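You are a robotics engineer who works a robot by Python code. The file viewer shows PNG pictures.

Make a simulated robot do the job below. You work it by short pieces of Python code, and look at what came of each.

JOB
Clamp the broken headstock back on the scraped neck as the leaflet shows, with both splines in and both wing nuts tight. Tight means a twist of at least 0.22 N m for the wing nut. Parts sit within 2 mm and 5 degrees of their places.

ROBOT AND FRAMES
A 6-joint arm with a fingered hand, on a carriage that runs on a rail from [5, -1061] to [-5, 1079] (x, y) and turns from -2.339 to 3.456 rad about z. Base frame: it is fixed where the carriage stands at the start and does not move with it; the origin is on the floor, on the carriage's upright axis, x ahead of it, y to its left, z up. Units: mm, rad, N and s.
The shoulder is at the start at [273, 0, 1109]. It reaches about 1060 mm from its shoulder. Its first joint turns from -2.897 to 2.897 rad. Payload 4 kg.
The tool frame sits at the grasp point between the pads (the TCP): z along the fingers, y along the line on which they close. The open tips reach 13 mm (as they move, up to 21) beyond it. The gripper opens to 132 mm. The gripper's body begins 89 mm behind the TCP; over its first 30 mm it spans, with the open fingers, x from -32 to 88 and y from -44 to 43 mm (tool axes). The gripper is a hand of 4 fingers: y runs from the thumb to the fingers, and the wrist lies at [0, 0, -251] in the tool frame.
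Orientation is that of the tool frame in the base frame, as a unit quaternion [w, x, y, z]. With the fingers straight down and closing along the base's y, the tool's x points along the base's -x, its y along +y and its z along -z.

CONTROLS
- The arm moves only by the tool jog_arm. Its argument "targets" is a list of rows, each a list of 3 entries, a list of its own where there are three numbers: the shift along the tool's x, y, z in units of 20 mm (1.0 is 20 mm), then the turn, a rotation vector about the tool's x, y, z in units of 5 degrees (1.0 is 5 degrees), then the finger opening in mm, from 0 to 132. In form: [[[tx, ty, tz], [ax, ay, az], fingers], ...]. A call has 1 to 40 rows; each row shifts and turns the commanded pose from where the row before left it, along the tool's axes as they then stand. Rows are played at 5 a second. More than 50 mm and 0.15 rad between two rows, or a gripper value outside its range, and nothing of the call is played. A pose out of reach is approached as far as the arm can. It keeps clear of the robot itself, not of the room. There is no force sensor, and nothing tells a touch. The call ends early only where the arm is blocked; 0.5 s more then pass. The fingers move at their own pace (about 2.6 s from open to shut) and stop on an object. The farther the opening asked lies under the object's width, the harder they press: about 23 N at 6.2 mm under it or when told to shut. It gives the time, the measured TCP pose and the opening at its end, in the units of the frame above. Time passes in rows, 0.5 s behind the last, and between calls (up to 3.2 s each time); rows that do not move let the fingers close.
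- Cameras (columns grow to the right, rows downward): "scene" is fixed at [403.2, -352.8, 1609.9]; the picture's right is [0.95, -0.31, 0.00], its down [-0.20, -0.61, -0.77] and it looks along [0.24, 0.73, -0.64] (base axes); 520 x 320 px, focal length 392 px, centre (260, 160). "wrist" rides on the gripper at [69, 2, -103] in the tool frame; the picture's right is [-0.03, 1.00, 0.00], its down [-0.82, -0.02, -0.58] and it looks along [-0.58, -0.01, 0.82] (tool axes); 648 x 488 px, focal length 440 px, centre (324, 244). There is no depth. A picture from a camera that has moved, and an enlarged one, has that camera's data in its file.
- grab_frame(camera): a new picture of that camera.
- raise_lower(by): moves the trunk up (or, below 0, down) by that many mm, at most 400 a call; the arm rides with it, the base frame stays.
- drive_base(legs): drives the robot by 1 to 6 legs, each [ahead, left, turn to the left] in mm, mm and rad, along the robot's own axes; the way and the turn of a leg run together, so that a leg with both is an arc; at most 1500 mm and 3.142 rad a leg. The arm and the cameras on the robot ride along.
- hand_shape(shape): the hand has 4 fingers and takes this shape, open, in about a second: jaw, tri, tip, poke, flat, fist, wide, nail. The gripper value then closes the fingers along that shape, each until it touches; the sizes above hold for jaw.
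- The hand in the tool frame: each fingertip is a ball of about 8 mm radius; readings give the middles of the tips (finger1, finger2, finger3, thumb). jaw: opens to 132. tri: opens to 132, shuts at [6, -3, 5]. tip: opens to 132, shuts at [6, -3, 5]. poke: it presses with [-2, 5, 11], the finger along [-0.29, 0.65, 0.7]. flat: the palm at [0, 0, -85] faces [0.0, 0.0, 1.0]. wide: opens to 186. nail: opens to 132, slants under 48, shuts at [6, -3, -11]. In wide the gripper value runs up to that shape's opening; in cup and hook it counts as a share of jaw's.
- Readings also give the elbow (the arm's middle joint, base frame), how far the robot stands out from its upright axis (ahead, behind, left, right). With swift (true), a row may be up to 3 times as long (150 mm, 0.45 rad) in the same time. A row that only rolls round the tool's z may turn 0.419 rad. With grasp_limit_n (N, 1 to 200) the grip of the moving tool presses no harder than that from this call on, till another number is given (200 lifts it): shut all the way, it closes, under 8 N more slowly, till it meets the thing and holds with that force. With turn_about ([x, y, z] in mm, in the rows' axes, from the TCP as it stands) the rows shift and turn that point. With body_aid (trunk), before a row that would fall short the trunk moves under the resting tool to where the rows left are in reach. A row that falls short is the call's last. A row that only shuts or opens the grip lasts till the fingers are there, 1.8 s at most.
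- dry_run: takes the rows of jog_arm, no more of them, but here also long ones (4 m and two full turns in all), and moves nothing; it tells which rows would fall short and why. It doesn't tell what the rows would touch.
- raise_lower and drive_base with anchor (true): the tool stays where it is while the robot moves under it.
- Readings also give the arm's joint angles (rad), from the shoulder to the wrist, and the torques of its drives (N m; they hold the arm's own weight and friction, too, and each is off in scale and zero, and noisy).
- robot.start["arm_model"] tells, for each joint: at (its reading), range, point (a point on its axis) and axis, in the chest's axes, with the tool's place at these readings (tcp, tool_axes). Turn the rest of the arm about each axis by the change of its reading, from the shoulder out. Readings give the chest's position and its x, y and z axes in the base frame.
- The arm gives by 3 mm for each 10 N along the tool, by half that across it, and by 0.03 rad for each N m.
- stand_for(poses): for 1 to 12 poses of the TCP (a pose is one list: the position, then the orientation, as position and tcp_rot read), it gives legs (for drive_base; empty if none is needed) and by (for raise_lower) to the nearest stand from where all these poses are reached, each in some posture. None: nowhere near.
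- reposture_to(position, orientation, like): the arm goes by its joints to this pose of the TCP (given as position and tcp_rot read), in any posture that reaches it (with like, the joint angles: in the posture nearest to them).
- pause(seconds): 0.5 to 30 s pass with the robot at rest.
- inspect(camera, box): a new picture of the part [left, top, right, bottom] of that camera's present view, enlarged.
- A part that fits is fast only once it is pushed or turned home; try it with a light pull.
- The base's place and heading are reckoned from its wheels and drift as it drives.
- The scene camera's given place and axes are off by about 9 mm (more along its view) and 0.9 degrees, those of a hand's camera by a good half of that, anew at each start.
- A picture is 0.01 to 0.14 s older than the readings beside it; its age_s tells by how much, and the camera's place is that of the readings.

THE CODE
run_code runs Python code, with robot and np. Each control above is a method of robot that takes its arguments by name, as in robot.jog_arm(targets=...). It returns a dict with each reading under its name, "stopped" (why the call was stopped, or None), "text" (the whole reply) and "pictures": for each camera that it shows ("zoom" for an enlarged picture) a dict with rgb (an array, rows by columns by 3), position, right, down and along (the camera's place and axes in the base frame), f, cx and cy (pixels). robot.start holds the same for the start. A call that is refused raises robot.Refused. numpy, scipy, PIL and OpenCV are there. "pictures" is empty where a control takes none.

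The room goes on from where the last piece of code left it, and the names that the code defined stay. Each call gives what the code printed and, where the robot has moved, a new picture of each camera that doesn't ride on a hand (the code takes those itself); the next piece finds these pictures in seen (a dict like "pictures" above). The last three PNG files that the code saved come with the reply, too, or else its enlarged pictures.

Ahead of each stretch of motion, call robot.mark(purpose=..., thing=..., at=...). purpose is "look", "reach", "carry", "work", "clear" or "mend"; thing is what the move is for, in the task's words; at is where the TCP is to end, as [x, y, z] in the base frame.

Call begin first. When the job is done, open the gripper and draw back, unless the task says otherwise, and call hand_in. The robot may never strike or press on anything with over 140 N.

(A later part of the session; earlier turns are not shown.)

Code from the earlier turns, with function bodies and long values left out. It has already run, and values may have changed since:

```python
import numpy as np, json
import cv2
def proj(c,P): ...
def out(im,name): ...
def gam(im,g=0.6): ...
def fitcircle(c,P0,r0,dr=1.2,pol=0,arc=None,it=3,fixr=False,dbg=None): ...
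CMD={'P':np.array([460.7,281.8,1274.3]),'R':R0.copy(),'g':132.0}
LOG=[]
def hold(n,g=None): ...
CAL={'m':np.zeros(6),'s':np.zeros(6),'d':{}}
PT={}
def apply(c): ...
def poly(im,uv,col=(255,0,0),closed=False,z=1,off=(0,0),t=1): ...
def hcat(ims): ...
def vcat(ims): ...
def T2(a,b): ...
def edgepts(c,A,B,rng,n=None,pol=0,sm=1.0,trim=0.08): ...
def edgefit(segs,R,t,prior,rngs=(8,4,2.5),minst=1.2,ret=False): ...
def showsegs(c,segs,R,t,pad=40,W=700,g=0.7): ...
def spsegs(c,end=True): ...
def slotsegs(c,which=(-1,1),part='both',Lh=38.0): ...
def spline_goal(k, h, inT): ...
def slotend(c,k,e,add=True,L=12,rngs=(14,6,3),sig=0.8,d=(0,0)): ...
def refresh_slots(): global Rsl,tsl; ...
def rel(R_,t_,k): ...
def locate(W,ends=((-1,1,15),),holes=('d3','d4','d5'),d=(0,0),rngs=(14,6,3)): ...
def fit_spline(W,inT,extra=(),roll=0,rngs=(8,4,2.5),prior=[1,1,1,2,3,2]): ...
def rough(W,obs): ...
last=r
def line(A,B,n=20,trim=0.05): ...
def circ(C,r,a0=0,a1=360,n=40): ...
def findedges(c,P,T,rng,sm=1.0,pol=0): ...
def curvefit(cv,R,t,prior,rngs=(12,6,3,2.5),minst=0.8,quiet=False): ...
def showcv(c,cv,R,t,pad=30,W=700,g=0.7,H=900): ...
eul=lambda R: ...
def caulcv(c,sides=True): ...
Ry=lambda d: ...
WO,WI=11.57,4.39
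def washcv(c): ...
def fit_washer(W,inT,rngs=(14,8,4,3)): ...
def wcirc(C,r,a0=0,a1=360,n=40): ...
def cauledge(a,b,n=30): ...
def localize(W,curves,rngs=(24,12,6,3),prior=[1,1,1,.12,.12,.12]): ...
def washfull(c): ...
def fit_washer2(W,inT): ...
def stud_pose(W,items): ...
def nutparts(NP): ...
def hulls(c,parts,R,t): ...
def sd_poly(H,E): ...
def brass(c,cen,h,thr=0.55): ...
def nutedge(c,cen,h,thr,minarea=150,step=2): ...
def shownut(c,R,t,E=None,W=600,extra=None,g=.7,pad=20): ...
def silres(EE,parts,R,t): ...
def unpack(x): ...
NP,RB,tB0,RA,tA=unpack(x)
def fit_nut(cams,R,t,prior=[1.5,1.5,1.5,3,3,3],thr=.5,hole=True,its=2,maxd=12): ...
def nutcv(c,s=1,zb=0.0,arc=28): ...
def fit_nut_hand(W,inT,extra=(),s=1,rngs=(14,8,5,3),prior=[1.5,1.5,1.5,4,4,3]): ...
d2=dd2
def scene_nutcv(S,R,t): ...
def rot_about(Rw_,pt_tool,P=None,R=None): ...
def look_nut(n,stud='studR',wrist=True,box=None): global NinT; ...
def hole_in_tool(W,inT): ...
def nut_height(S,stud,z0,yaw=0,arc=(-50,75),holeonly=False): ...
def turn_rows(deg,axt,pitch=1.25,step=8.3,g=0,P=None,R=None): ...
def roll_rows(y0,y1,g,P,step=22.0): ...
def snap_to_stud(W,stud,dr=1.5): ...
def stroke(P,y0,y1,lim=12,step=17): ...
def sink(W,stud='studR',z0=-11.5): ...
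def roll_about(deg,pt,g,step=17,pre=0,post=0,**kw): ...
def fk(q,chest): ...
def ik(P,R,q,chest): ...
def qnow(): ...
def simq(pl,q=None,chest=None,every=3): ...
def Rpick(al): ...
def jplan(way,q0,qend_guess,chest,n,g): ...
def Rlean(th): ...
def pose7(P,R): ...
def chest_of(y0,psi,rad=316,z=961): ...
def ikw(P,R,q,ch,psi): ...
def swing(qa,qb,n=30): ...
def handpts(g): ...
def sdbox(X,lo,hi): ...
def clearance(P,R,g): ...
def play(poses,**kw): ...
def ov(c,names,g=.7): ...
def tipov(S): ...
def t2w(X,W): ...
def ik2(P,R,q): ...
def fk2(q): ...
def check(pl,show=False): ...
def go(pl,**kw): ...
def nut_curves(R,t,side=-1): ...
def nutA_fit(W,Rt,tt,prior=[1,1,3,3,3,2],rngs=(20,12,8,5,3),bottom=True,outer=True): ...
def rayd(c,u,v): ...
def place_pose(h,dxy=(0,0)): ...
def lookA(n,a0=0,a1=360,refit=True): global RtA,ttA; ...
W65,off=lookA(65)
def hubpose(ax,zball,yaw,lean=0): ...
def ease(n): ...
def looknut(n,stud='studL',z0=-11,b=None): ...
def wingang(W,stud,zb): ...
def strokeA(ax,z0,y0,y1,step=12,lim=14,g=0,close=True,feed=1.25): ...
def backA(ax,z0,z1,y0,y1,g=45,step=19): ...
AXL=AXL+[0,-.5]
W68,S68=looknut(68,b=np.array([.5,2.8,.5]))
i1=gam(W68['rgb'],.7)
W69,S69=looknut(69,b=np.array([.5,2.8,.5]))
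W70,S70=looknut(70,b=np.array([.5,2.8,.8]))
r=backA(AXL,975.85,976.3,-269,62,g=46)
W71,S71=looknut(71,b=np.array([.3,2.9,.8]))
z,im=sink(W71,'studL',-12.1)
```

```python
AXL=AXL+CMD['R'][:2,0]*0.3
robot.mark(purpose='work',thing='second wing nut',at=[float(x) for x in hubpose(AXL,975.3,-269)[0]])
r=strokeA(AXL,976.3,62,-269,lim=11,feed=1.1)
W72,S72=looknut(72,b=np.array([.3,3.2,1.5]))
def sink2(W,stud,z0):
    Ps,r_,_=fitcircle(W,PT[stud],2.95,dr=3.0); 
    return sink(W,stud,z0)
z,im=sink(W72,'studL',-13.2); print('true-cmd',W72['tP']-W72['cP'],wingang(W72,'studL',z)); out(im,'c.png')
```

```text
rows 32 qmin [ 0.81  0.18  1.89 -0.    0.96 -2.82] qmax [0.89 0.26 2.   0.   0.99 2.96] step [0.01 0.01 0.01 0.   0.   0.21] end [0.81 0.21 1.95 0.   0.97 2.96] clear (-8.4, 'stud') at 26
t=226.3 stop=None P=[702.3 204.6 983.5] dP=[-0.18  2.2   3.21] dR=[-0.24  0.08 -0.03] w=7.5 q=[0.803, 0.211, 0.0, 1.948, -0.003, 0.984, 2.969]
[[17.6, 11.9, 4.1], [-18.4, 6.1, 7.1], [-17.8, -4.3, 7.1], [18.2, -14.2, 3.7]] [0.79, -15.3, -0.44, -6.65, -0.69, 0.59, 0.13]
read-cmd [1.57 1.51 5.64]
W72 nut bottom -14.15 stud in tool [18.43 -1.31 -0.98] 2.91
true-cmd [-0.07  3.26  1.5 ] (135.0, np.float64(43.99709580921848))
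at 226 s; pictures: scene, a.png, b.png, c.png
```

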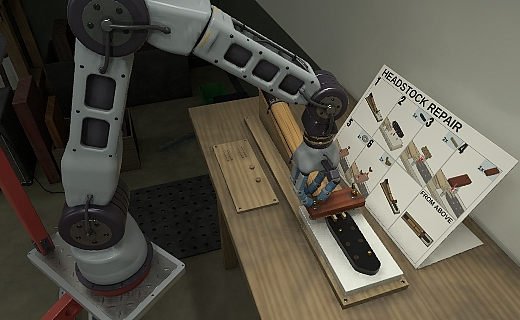

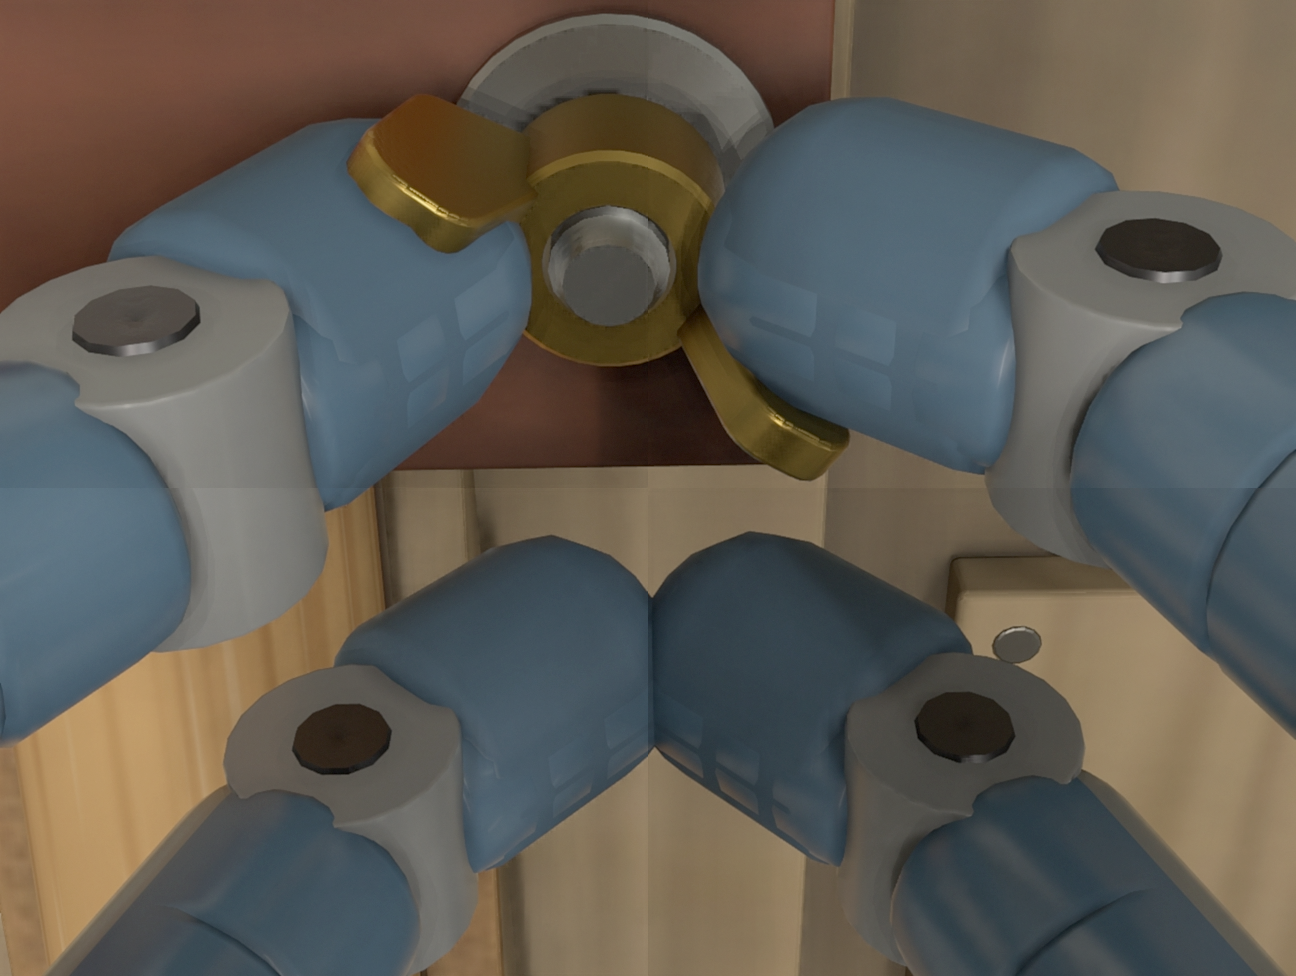

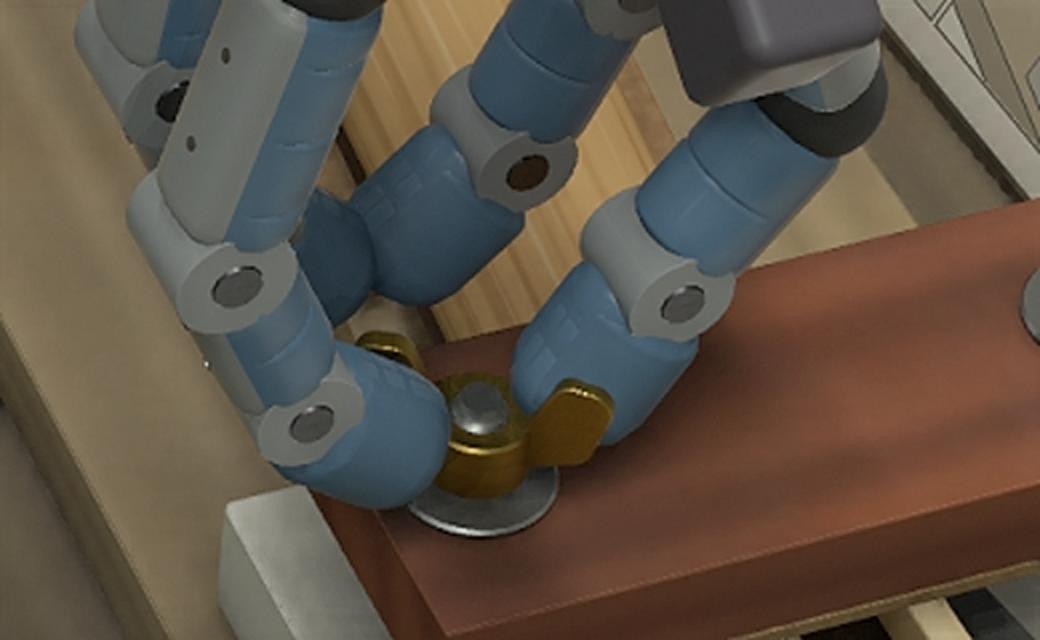

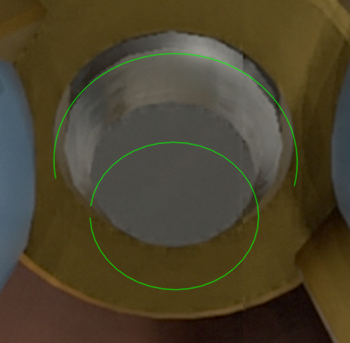

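```python
print(WO,WI)
def clickstud(W,uv,stud):
    C=PT[stud]; d=rayd(W,*uv); X=W['position']+d*(C[2]-W['position'][2])/d[2]
    dd=CAL['d'][W['name']].copy(); dd[:3]+=C-X; CAL['d'][W['name']]=dd; apply(W)
    Ps,r_,_=fitcircle(W,C,2.95,dr=.3); dd=CAL['d'][W['name']].copy(); dd[:3]+=C-Ps; CAL['d'][W['name']]=dd; apply(W); return r_
def heights(W,stud,z0,zw=-13.6,woff=(0,0),half_=45):
    C=PT[stud]; v=W['position']-C; a=np.degrees(np.arctan2(v[1],v[0]))
    cv=[(W,circ((0,0,NP['H']),4.35,a-40,a+40,30))]
    Rq,tn=curvefit(cv,np.eye(3),C+[0,0,z0],[.02,.02,1,.02,.02,.01],rngs=(5,3,2.5),quiet=True,minst=.4)
    cw=[(W,circ((0,0,0),WO,a-half_,a+half_,40))]
    _,tw=curvefit(cw,np.eye(3),C+[woff[0],woff[1],zw],[.02,.02,1,.02,.02,.01],rngs=(5,3,2.5),quiet=True,minst=.4)
    im=gam(W['rgb'],.7).copy(); u=proj(W,C[None])[0].astype(int); l,t=max(0,u[0]-230),max(0,u[1]-290); im=cv2.resize(im[t:u[1]+130,l:u[0]+230],None,fx=1.5,fy=1.5,interpolation=cv2.INTER_CUBIC)
    for P_,col in ((circ(C,2.95)[0],(0,255,0)),(circ(tn+[0,0,NP['H']],4.35)[0],(0,255,255)),(circ(tw,WO)[0],(255,0,255)),(circ(tn+[0,0,.3],7.5,a-80,a+80)[0],(255,255,0)),(circ(tn+[0,0,NP['H']-.45],7.85)[0],(255,255,255))): poly(im,proj(W,P_),z=1.5,off=(l,t),col=col)
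    print(W['name'],'nut bottom',round(tn[2]-C[2],2),'washer',round(tw[2]-C[2],2),'stud in tool',W['tR'].T@(C-W['tP'])); return im
# washer centre from the picture taken straight down
snap_to_stud(W65,'studL')
cw=[(W65,circ((0,0,0),WO,110,250,40)),(W65,circ((0,0,0),WO,-50,-10,14))]
_,tw=curvefit(cw,np.eye(3),PT['studL']+[0,0,-13.6],[1,1,.3,.02,.02,.01],rngs=(8,5,3)); print('washer centre',tw-PT['studL']); i0=showcv(W65,cw+[(W65,circ((0,0,0),WO))],np.eye(3),tw,W=600)
woff=(tw-PT['studL'])[:2]
print(clickstud(W72,(607,285),'studL'))
out(hcat([heights(W71,'studL',-12.1,woff=woff),heights(W72,'studL',-12.8,woff=woff)]),'a.png'); out(i0,'b.png')
```

```text
11.57 4.39
curves [(40, -0.2, 0.2), (14, -0.8, 0.8)] shift [ 0.17 -0.64 -1.58] [0. 0. 0.]
washer centre [  0.17  -0.64 -15.18]
2.848396872879903
W71 nut bottom -12.03 washer -12.79 stud in tool [19.07 -0.92 -0.77]
W72 nut bottom -12.36 washer -13.93 stud in tool [20.1  -1.31 -0.97]
at 226 s; pictures: a.png, b.png
```

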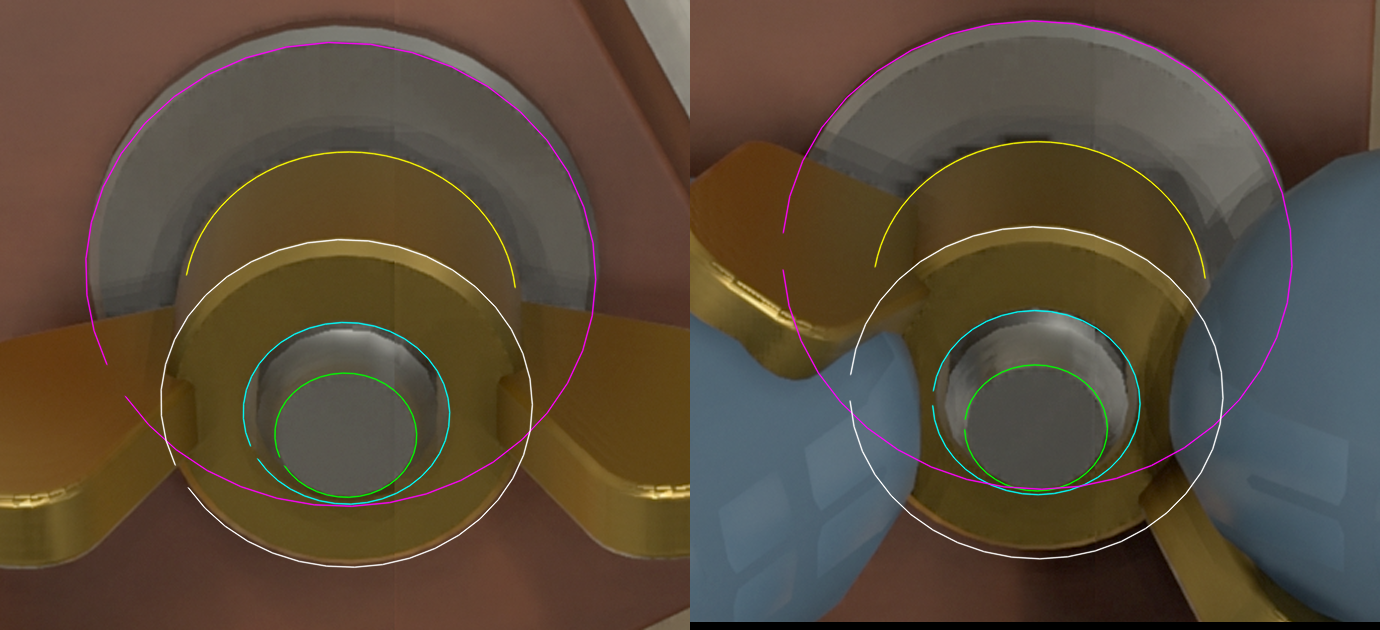

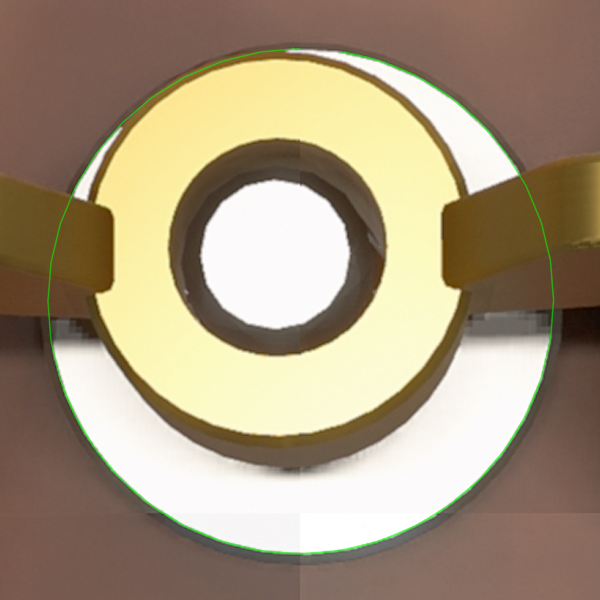

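```python
robot.mark(purpose='work',thing='second wing nut',at=[float(x) for x in hubpose(AXL,975.4,-45)[0]])
r=backA(AXL,975.3,975.4,-269,-45,g=44); print(r['joint torques']); T0=np.array(r['joint torques'])
W73,S73=looknut(73,b=np.array([.3,3.,1.5])); print(snap_to_stud(W73,'studL'))
print('true-cmd',W73['tP']-W73['cP'],wingang(W73,'studL',-12.7)); out(heights(W73,'studL',-12.7,zw=-13.2,woff=woff*.6),'c.png')
```

```text
rows 15 qmin [ 0.8   0.18  1.9  -0.    0.96 -1.01] qmax [0.88 0.26 1.99 0.   0.99 2.97] step [0.01 0.01 0.02 0.   0.01 0.33] end [ 0.87  0.26  1.9  -0.    0.99 -1.01] clear (-0.5, 'caul') at 0
t=231.3 stop=None P=[715.6 171.7 983.2] dP=[-0.57  0.14  2.8 ] dR=[-0.19 -0.17  0.18] w=45.2 q=[0.864, 0.251, 0.0, 1.894, -0.002, 0.993, -1.007]
[[18.3, 30.2, 5.3], [-18.6, 29.6, 4.9], [-18.4, -30.2, 4.8], [17.6, -29.9, 4.9]]
[-0.87, -16.91, -0.45, -8.15, 0.08, -0.04, 0.12]
read-cmd [0.35 2.37 5.22]
3.0257350195239696
true-cmd [0.28 3.73 1.5 ] (141.0, np.float64(5.732946072958157))
W73 nut bottom -13.45 washer -12.59 stud in tool [17.25 -0.24 -0.99]
at 231 s; pictures: scene, a.png, b.png, c.png
```

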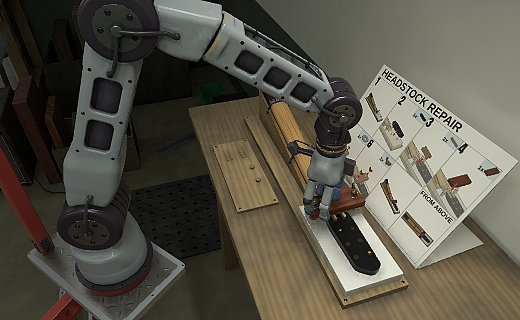

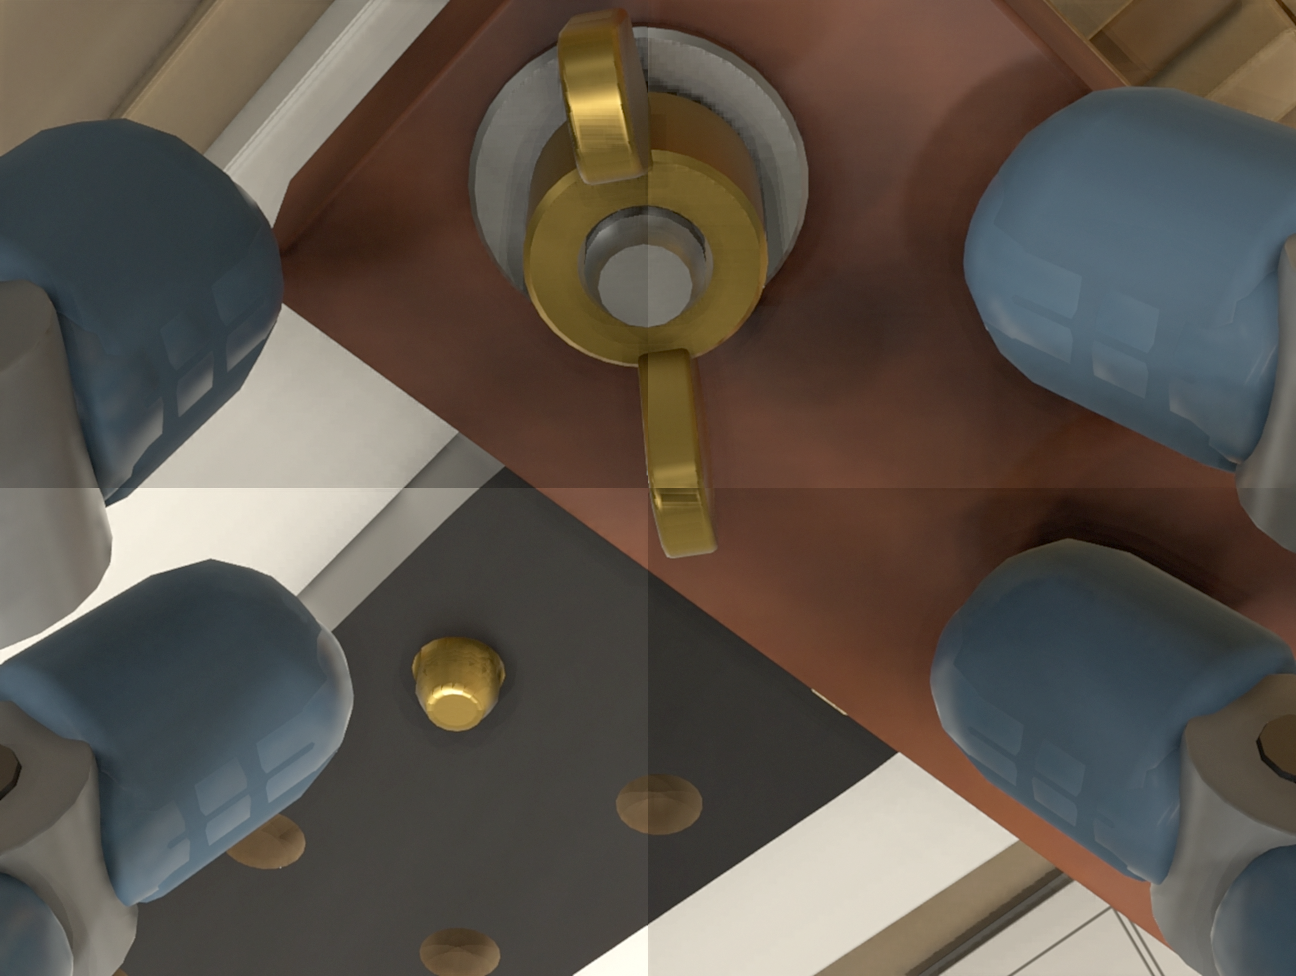

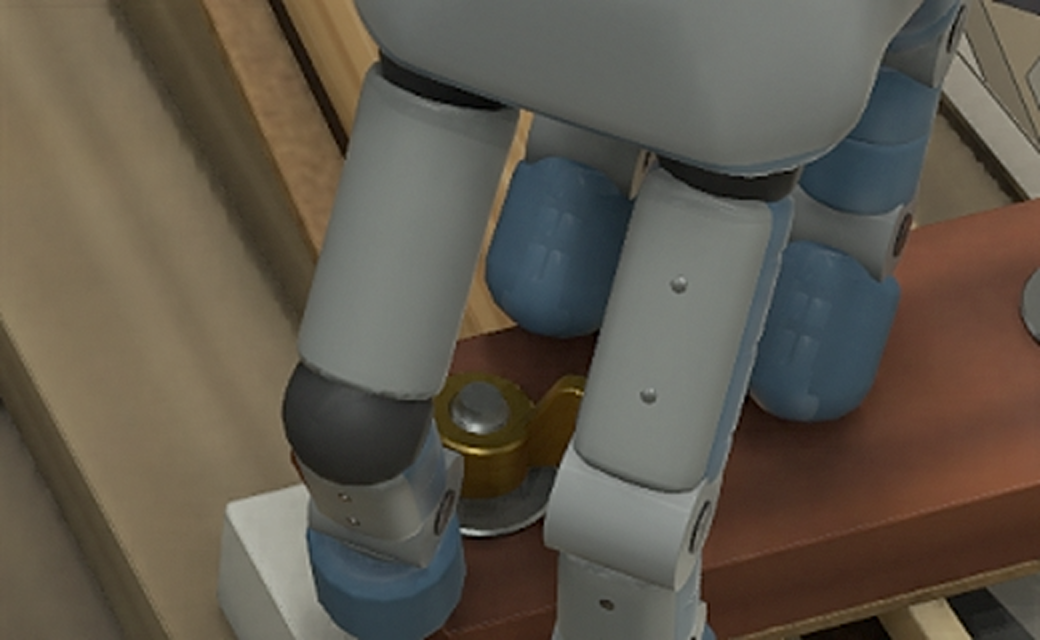

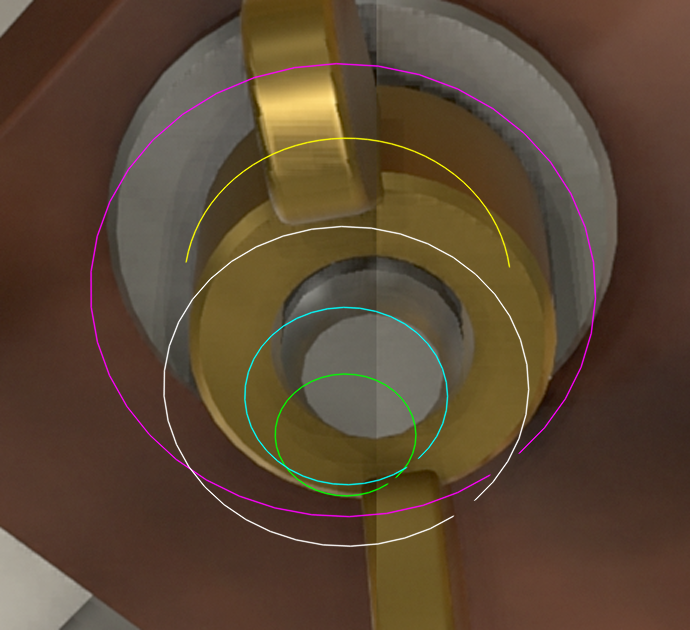

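```python
W=W73; CAL['d']['W73']=np.r_[CMD['P']+[0,1,3]-W['TP'],0,0,0]; apply(W); print(clickstud(W,(645,285),'studL'))
print({k:proj(W,np.array(v)[None])[0] for k,v in (('d2',d2),('d3',PT['d3']),('d4',PT['d4']),('pin',PT['pin1']))})
im=localize(W,[circ(d2,5),circ(PT['d4'],5),circ(PT['pin1'],2.2),circ(PT['studL']+[-.1,-.2,0],2.95),circ(PT['studL']+[-.1,-.2,0],2.95)],rngs=(14,10,6,3),prior=[2,2,3,.12,.12,.12])
print(clickstud(W,(645,285),'studL'),'true-cmd',W['tP']-W['cP'])
out(hcat([heights(W73,'studL',-12.7,zw=-13.2,woff=woff*.6),cv2.resize(im,None,fx=.6,fy=.6)]),'c.png')
```

```text
2.9358373537745104
{'d2': array([650.84, 807.94]), 'd3': array([251.46, 842.04]), 'd4': array([449.67, 958.46]), 'pin': array([444.72, 714.23])}
curves [(40, -0.2, 0.3), (30, -0.3, 0.3), (40, 0.9, 1.0), (40, 0.2, 0.2), (40, 0.2, 0.2)] shift [ 0.53 -0.11 -0.93] [ 0.28 -0.27  0.29]
true-cmd [0.31 1.65 3.93] [-0.38  0.12 -0.02]
2.9644098657133235 true-cmd [0.41 1.85 3.93]
W73 nut bottom -12.95 washer -12.96 stud in tool [18.68  0.93  1.43]
at 231 s; pictures: c.png
```

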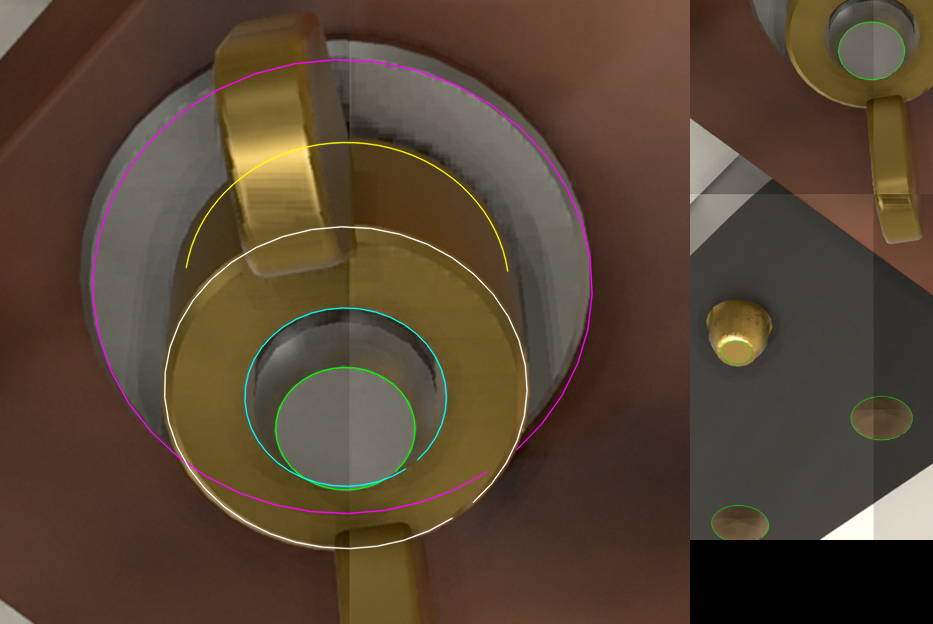

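```python
def torq(n=12):
    T=[]
    for i in range(n):
        r=robot.grab_frame(camera='scene')
        if 'joint torques' not in r: print(r['text']); return None
        T.append(r['joint torques'])
    T=np.array(T); print('tau',T.mean(0),'sd',T.std(0),'t',r.get('t')); return T.mean(0)
T0=torq()
print(np.array([[l[3]['joint torques'][6],l[3]['joint angles'][6]] for l in LOG[-22:]]).T)
```

```text
taken
[[ 0.08  0.02  0.08  0.28  0.03  0.02  0.11  0.02  0.04  0.08  0.06  0.    0.02  0.06  0.05  0.04  0.1   0.11 -0.03  0.09  0.13  0.12]
 [ 3.    3.    1.25  1.23  1.24  1.16  1.    1.44  1.45  1.38  0.51  0.41  0.29  0.27 -2.88  2.93 -2.97 -2.97  2.97 -2.82  2.97 -1.01]]
at 231 s; pictures: none, as the robot has not moved
```

```python
AXL=AXL+[0.6,1.0]; ZL=973.8
def torq(n=4):
    T=[last['joint torques']]+[robot.pause(seconds=0.5)['joint torques'] for i in range(n)]
    T=np.array(T); print('tau',T.mean(0),'t7',T[:,6]); return T.mean(0)
robot.mark(purpose='work',thing='second wing nut',at=[float(x) for x in hubpose(AXL,ZL,-135)[0]])
r=play([(*hubpose(AXL,ZL,-45),38)])
Tfree=np.array(r['joint torques']); print(Tfree)
r=strokeA(AXL,ZL,-45,-135,lim=200,step=8.2,feed=0)
W74,S74=looknut(74,b=np.array([.4,1.8,3.9]))
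```

```text
t=232.0 stop=None P=[716.2 173.6 981.8] dP=[-0.57  1.04  3.  ] dR=[ 0.11 -0.04 -0.03] w=37.2 q=[0.862, 0.255, 0.0, 1.897, -0.002, 0.988, -1.0]
[ -0.5  -17.45  -0.38  -7.76  -0.01   0.03   0.01]
rows 15 qmin [ 0.86  0.21  1.9  -0.    0.96 -1.01] qmax [0.88 0.26 1.97 0.   0.99 0.55] step [0.   0.01 0.01 0.   0.   0.14] end [0.88 0.21 1.97 0.   0.96 0.55] clear (-6.6, 'stud') at 0
t=236.1 stop=None P=[690.3 174.1 980.6] dP=[-0.74  1.97  1.8 ] dR=[-0.24  0.27 -0.08] w=6.5 q=[0.873, 0.206, 0.0, 1.967, -0.005, 0.974, 0.559]
[[18.5, 13.8, 4.1], [-18.1, 4.4, 3.9], [-18.2, -6.1, 4.0], [18.8, -11.6, 4.5]] [0.55, -17.22, -0.63, -9.41, -0.68, -0.31, 0.18]
read-cmd [0.62 2.22 2.17]
at 236 s; pictures: scene, a.png, b.png
```

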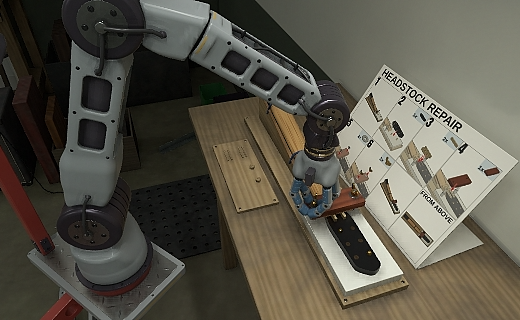

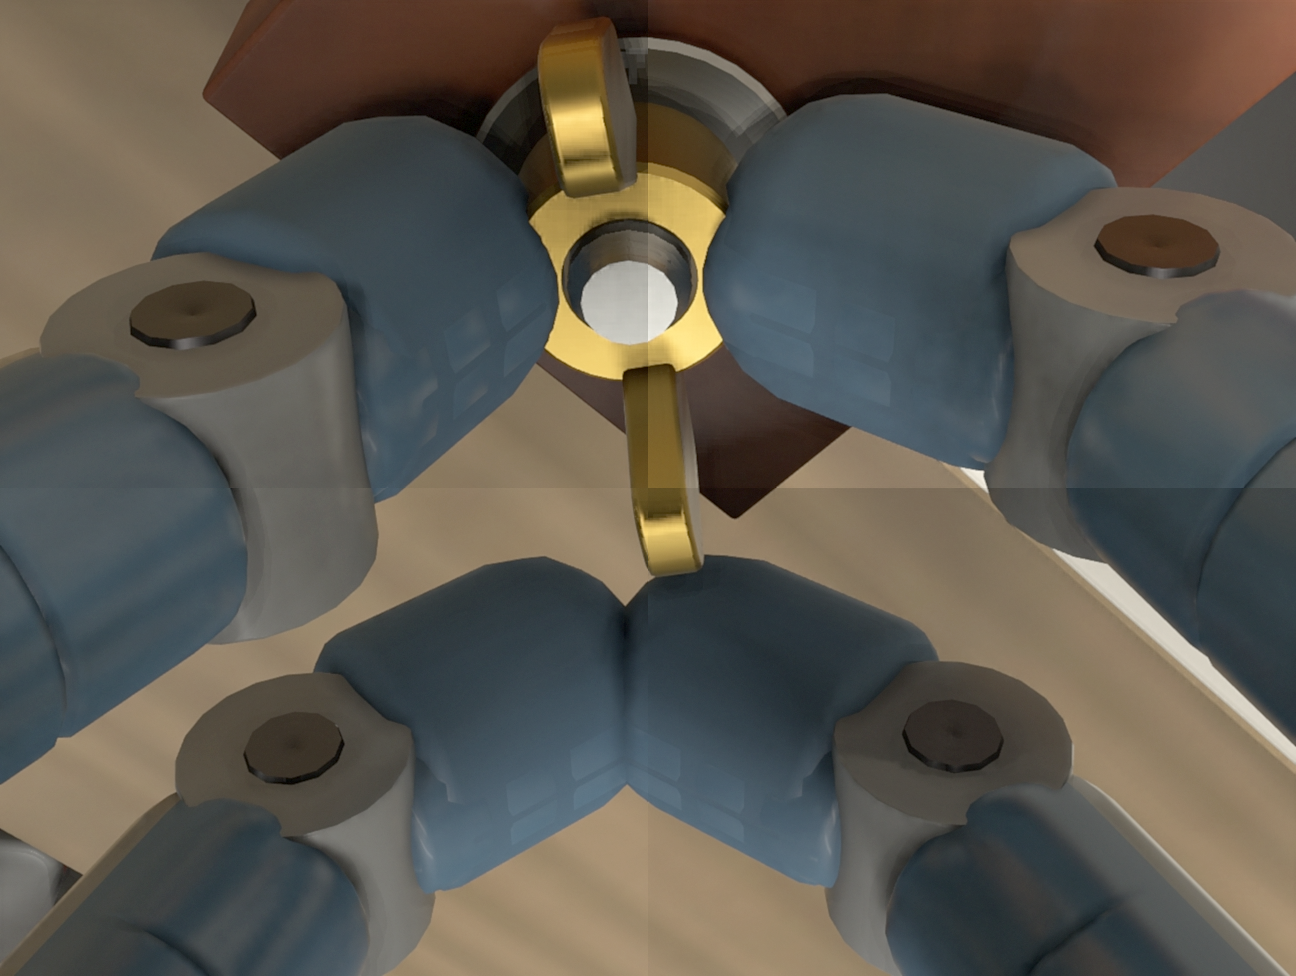

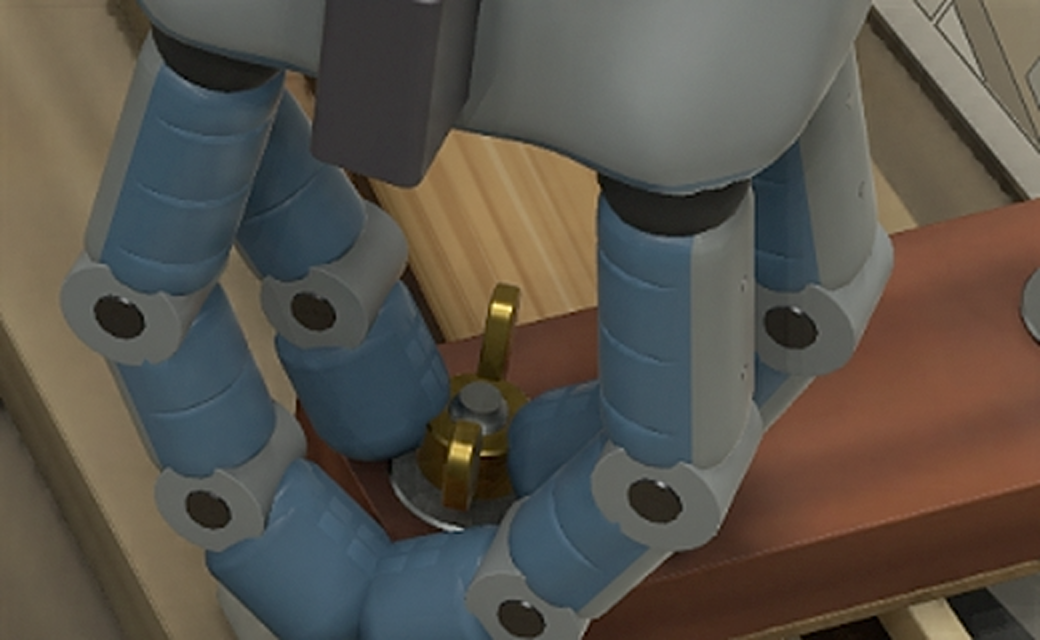

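```python
robot.mark(purpose='work',thing='second wing nut',at=[float(x) for x in hubpose(AXL,ZL,-180)[0]])
r=strokeA(AXL,ZL,-135,-180,lim=200,step=8.2,feed=0,close=False)
W75,S75=looknut(75,b=np.array([.4,1.8,3.5]))
```

```text
rows 7 qmin [ 0.85  0.19  1.97 -0.01  0.96  0.56] qmax [0.88 0.21 2.   0.   0.97 1.36] step [0.01 0.   0.01 0.01 0.01 0.15] end [0.85 0.19 2.   0.   0.96 1.36] clear (-7.3, 'stud') at 1
t=238.0 stop=None P=[685.4 187.  980.7] dP=[-0.09  2.09  1.9 ] dR=[-0.23  0.11 -0.  ] w=6.7 q=[0.848, 0.188, 0.0, 1.99, -0.003, 0.967, 1.368]
[[17.6, 12.3, 3.7], [-18.1, 4.4, 3.9], [-18.2, -6.1, 4.0], [18.2, -12.1, 5.1]] [1.73, -17.3, -0.67, -9.35, -0.68, -0.47, 0.11]
read-cmd [1.34 1.05 2.94]
at 238 s; pictures: scene, a.png, b.png
```

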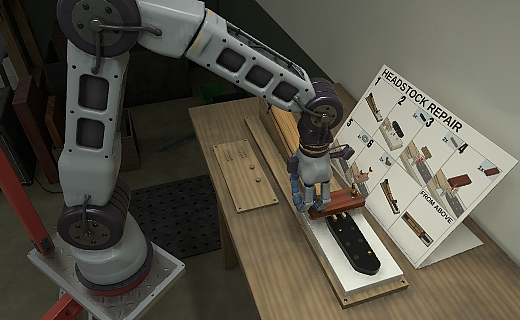

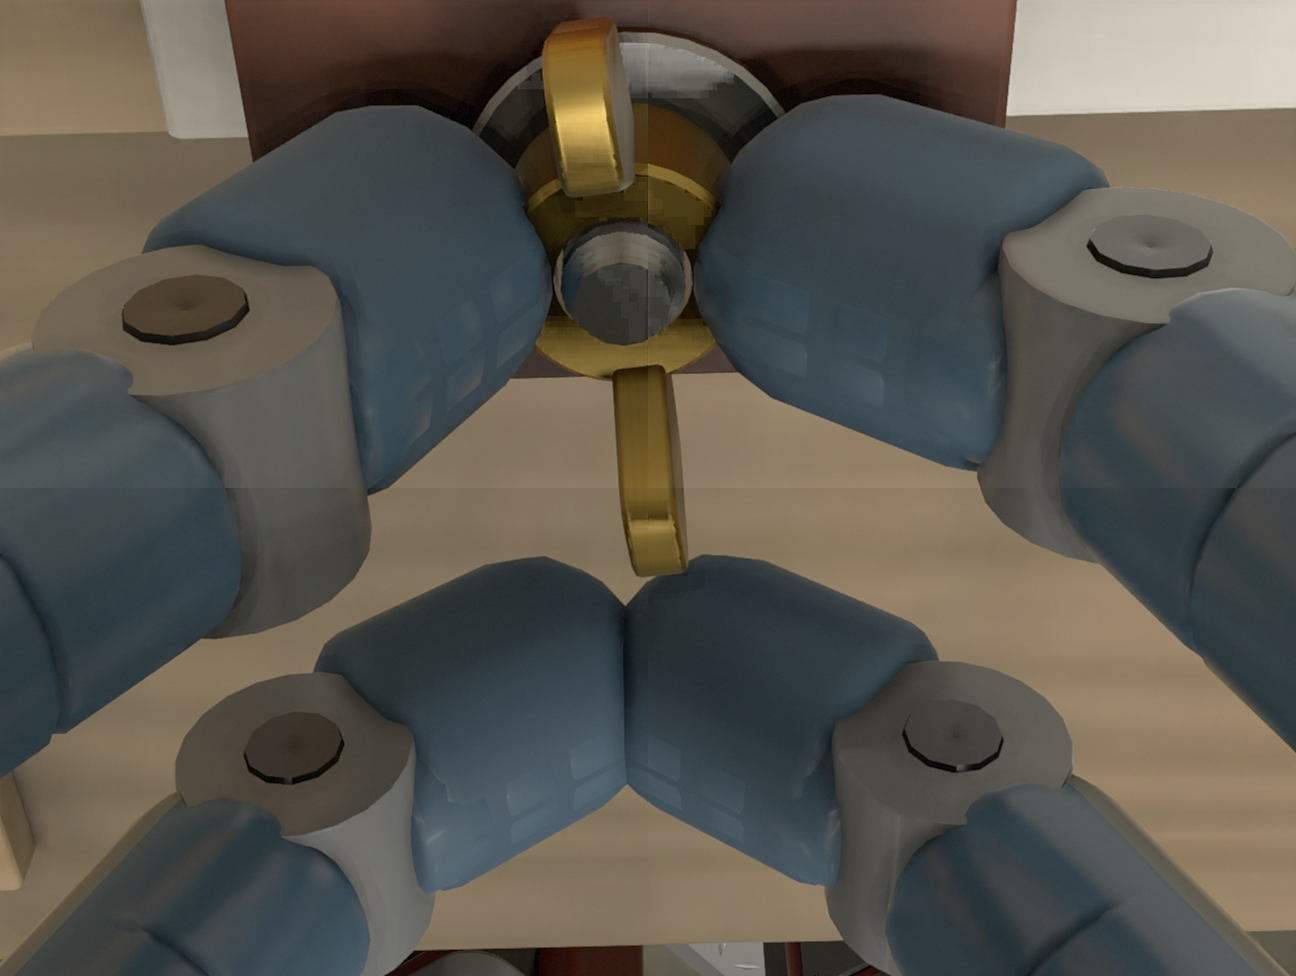

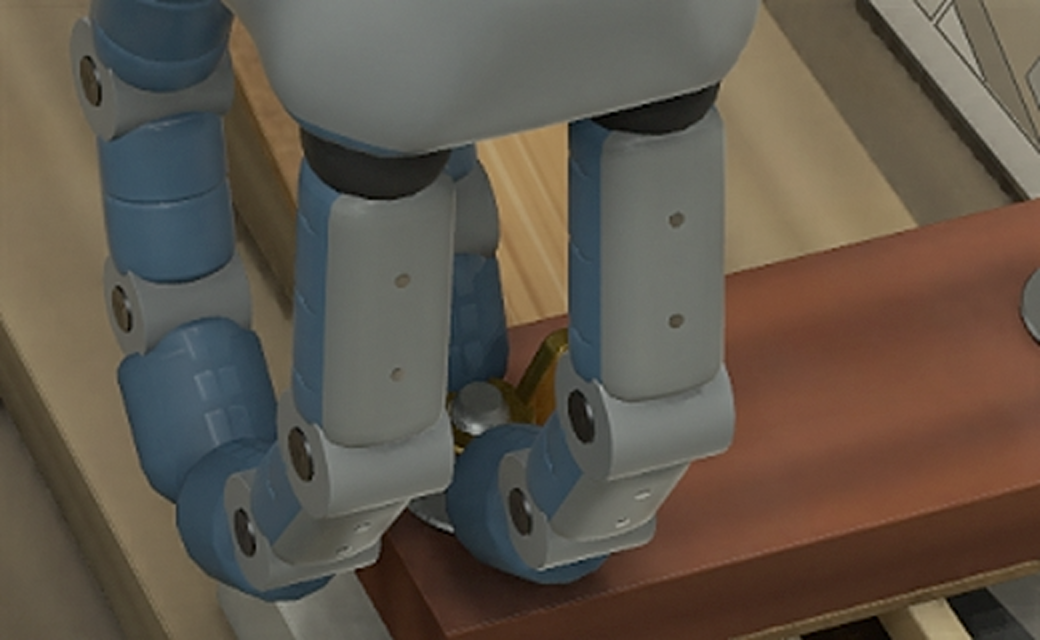

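```python
robot.mark(purpose='work',thing='second wing nut',at=[float(x) for x in hubpose(AXL,ZL,-269)[0]])
r=strokeA(AXL,ZL,-180,-228,lim=200,step=8.2,feed=0,close=False); yaw=-228
W76,S76=looknut(76,b=np.array([.4,1.8,3.5])); i1=gam(W76['rgb'],.7)
if r['joint torques'][6]<0.22:
    r=strokeA(AXL,ZL,-228,-269,lim=200,step=8.2,feed=0,close=False); yaw=-269
    W77,S77=looknut(77,b=np.array([.4,1.8,3.5]))
    out(cv2.resize(hcat([i1,gam(W77['rgb'],.7)]),None,fx=.55,fy=.55,interpolation=cv2.INTER_AREA),'a.png')
```

```text
rows 8 qmin [ 0.82  0.19  1.99 -0.    0.96  1.37] qmax [0.85 0.19 2.   0.   0.97 2.23] step [0.01 0.   0.01 0.   0.01 0.14] end [0.82 0.19 1.99 0.   0.96 2.23] clear (-7.8, 'stud') at 5
t=240.0 stop=None P=[692.8 199.9 980.8] dP=[1.51 1.36 2.  ] dR=[-0.21  0.09 -0.16] w=6.7 q=[0.817, 0.194, 0.0, 1.983, -0.002, 0.965, 2.239]
[[17.6, 12.3, 3.7], [-18.1, 4.4, 3.9], [-18.2, -6.1, 4.0], [18.2, -12.1, 5.1]] [2.23, -17.38, -0.77, -9.05, -1.02, 0.16, 0.1]
read-cmd [1.02 1.63 3.71]
rows 7 qmin [ 0.81  0.19  1.96 -0.    0.96  2.24] qmax [0.82 0.22 1.98 0.   0.97 2.96] step [0.   0.   0.01 0.   0.   0.14] end [0.81 0.22 1.96 0.   0.97 2.96] clear (-6.7, 'stud') at 0
t=241.7 stop=None P=[704.2 204.  980.5] dP=[1.12 0.6  1.7 ] dR=[ 0.08 -0.08  0.21] w=6.6 q=[0.805, 0.216, 0.0, 1.953, 0.002, 0.972, 2.96]
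[[17.6, 12.3, 3.7], [-18.1, 4.4, 3.9], [-18.2, -6.1, 4.0], [18.2, -12.1, 5.1]] [1.31, -18.31, -0.46, -8.51, -0.89, 0.29, 0.05]
read-cmd [0.82 1.56 2.83]
at 242 s; pictures: scene, b.png, a.png
```

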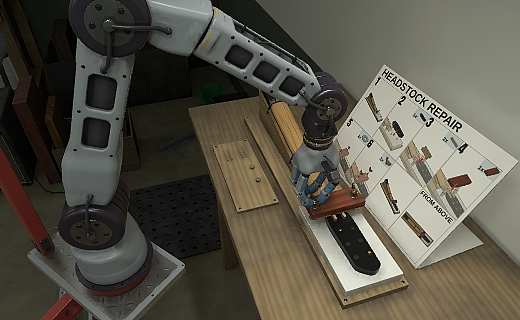

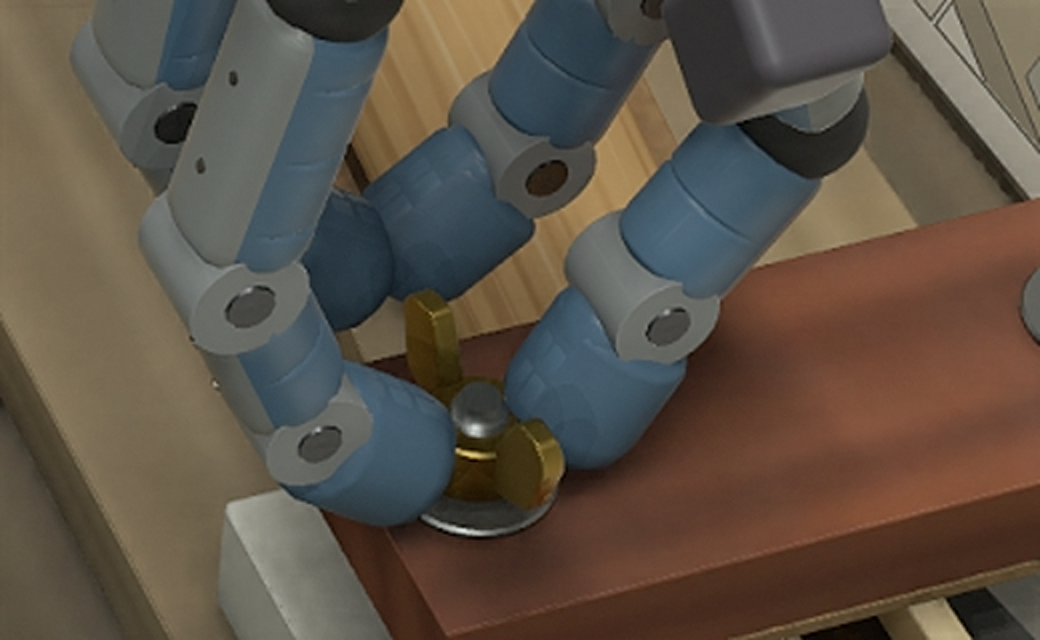

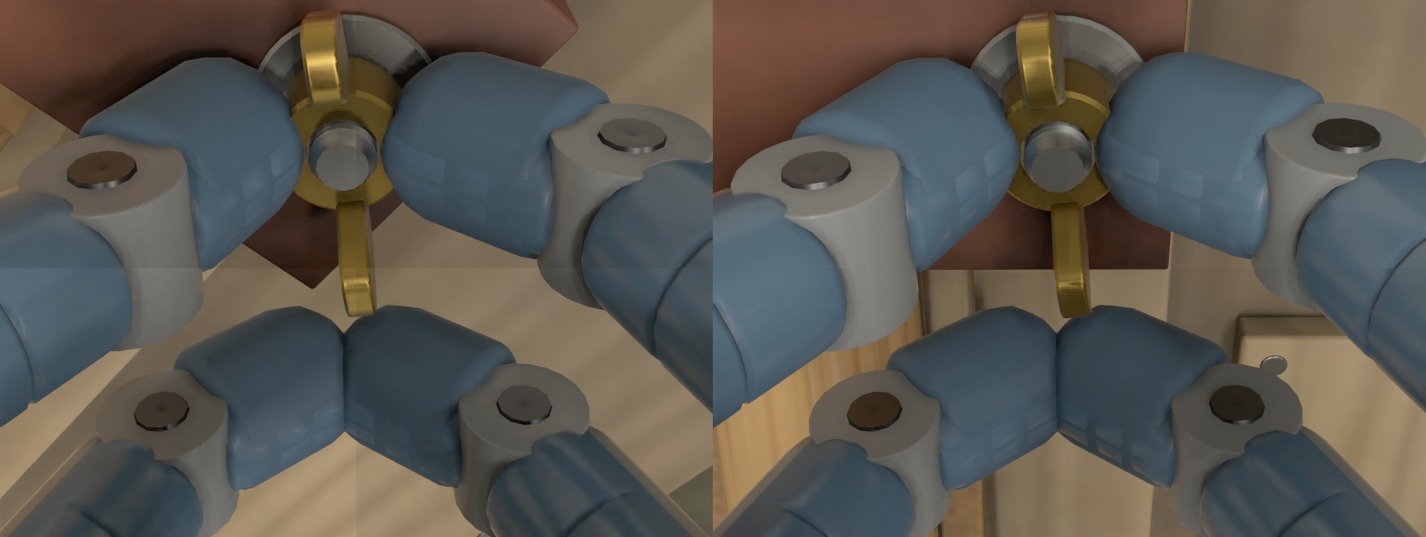

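```python
def autostud(W,stud,guess):
    best=None
    for du in range(-16,17,8):
        for dv in range(-16,17,8):
            d=rayd(W,guess[0]+du,guess[1]+dv); X=W['position']+d*(PT[stud][2]-W['position'][2])/d[2]
            P_,T_=circ(X,2.95,n=48); ok,E,nn,st=findedges(W,P_,T_,4); sc=np.minimum(st[ok],4).sum()
            if best is None or sc>best[0]: best=(sc,(guess[0]+du,guess[1]+dv))
    return clickstud(W,best[1],stud)
print(clickstud(W74,(629,302),'studL'),clickstud(W75,(622,303),'studL'),clickstud(W76,(624,304),'studL'),clickstud(W77,(628,306),'studL'))
cw=[]
for W in (W73,W74,W75,W76,W77):
    v=W['position']-PT['studL']; a=np.degrees(np.arctan2(v[1],v[0]))
    cw+=[(W,circ((0,0,0),11.45,a-55,a-12,20)),(W,circ((0,0,0),11.45,a+35,a+55,10))]
_,tw=curvefit(cw,np.eye(3),PT['studL']+[0,-.4,-13.6],[.5,.5,1,.02,.02,.01],rngs=(5,3,2.5)); print(tw-PT['studL'])
ims=[heights(W,'studL',z0,zw=(tw-PT['studL'])[2],woff=(tw-PT['studL'])[:2]) for W,z0 in ((W74,-13.1),(W75,-13.3),(W76,-13.4),(W77,-13.6))]
out(vcat([hcat(ims[:2]),hcat(ims[2:])]),'a.png')
```

```text
3.0081633144485975 2.9645915092087467 2.986952083477728 2.9899044704600297
curves [(20, -0.7, 0.7), (10, 0.4, 0.7), (20, 0.4, 0.4), (10, 1.8, 1.8), (20, -0.4, 0.4), (10, 0.6, 0.6), (20, 0.1, 0.3), (10, -0.2, 0.3), (20, 0.1, 0.4), (10, 0.0, 0.2)] shift [ 0.04 -0.31 -0.63] [-0.  0.  0.]
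[  0.04  -0.71 -14.23]
W74 nut bottom -13.34 washer -14.02 stud in tool [18.42 -0.09 -0.23]
W75 nut bottom -12.86 washer -13.86 stud in tool [18.53 -0.48 -0.6 ]
W76 nut bottom -12.87 washer -13.84 stud in tool [18.42 -0.49 -0.51]
W77 nut bottom -13.82 washer -13.87 stud in tool [18.17 -0.23 -0.54]
at 242 s; pictures: a.png
```

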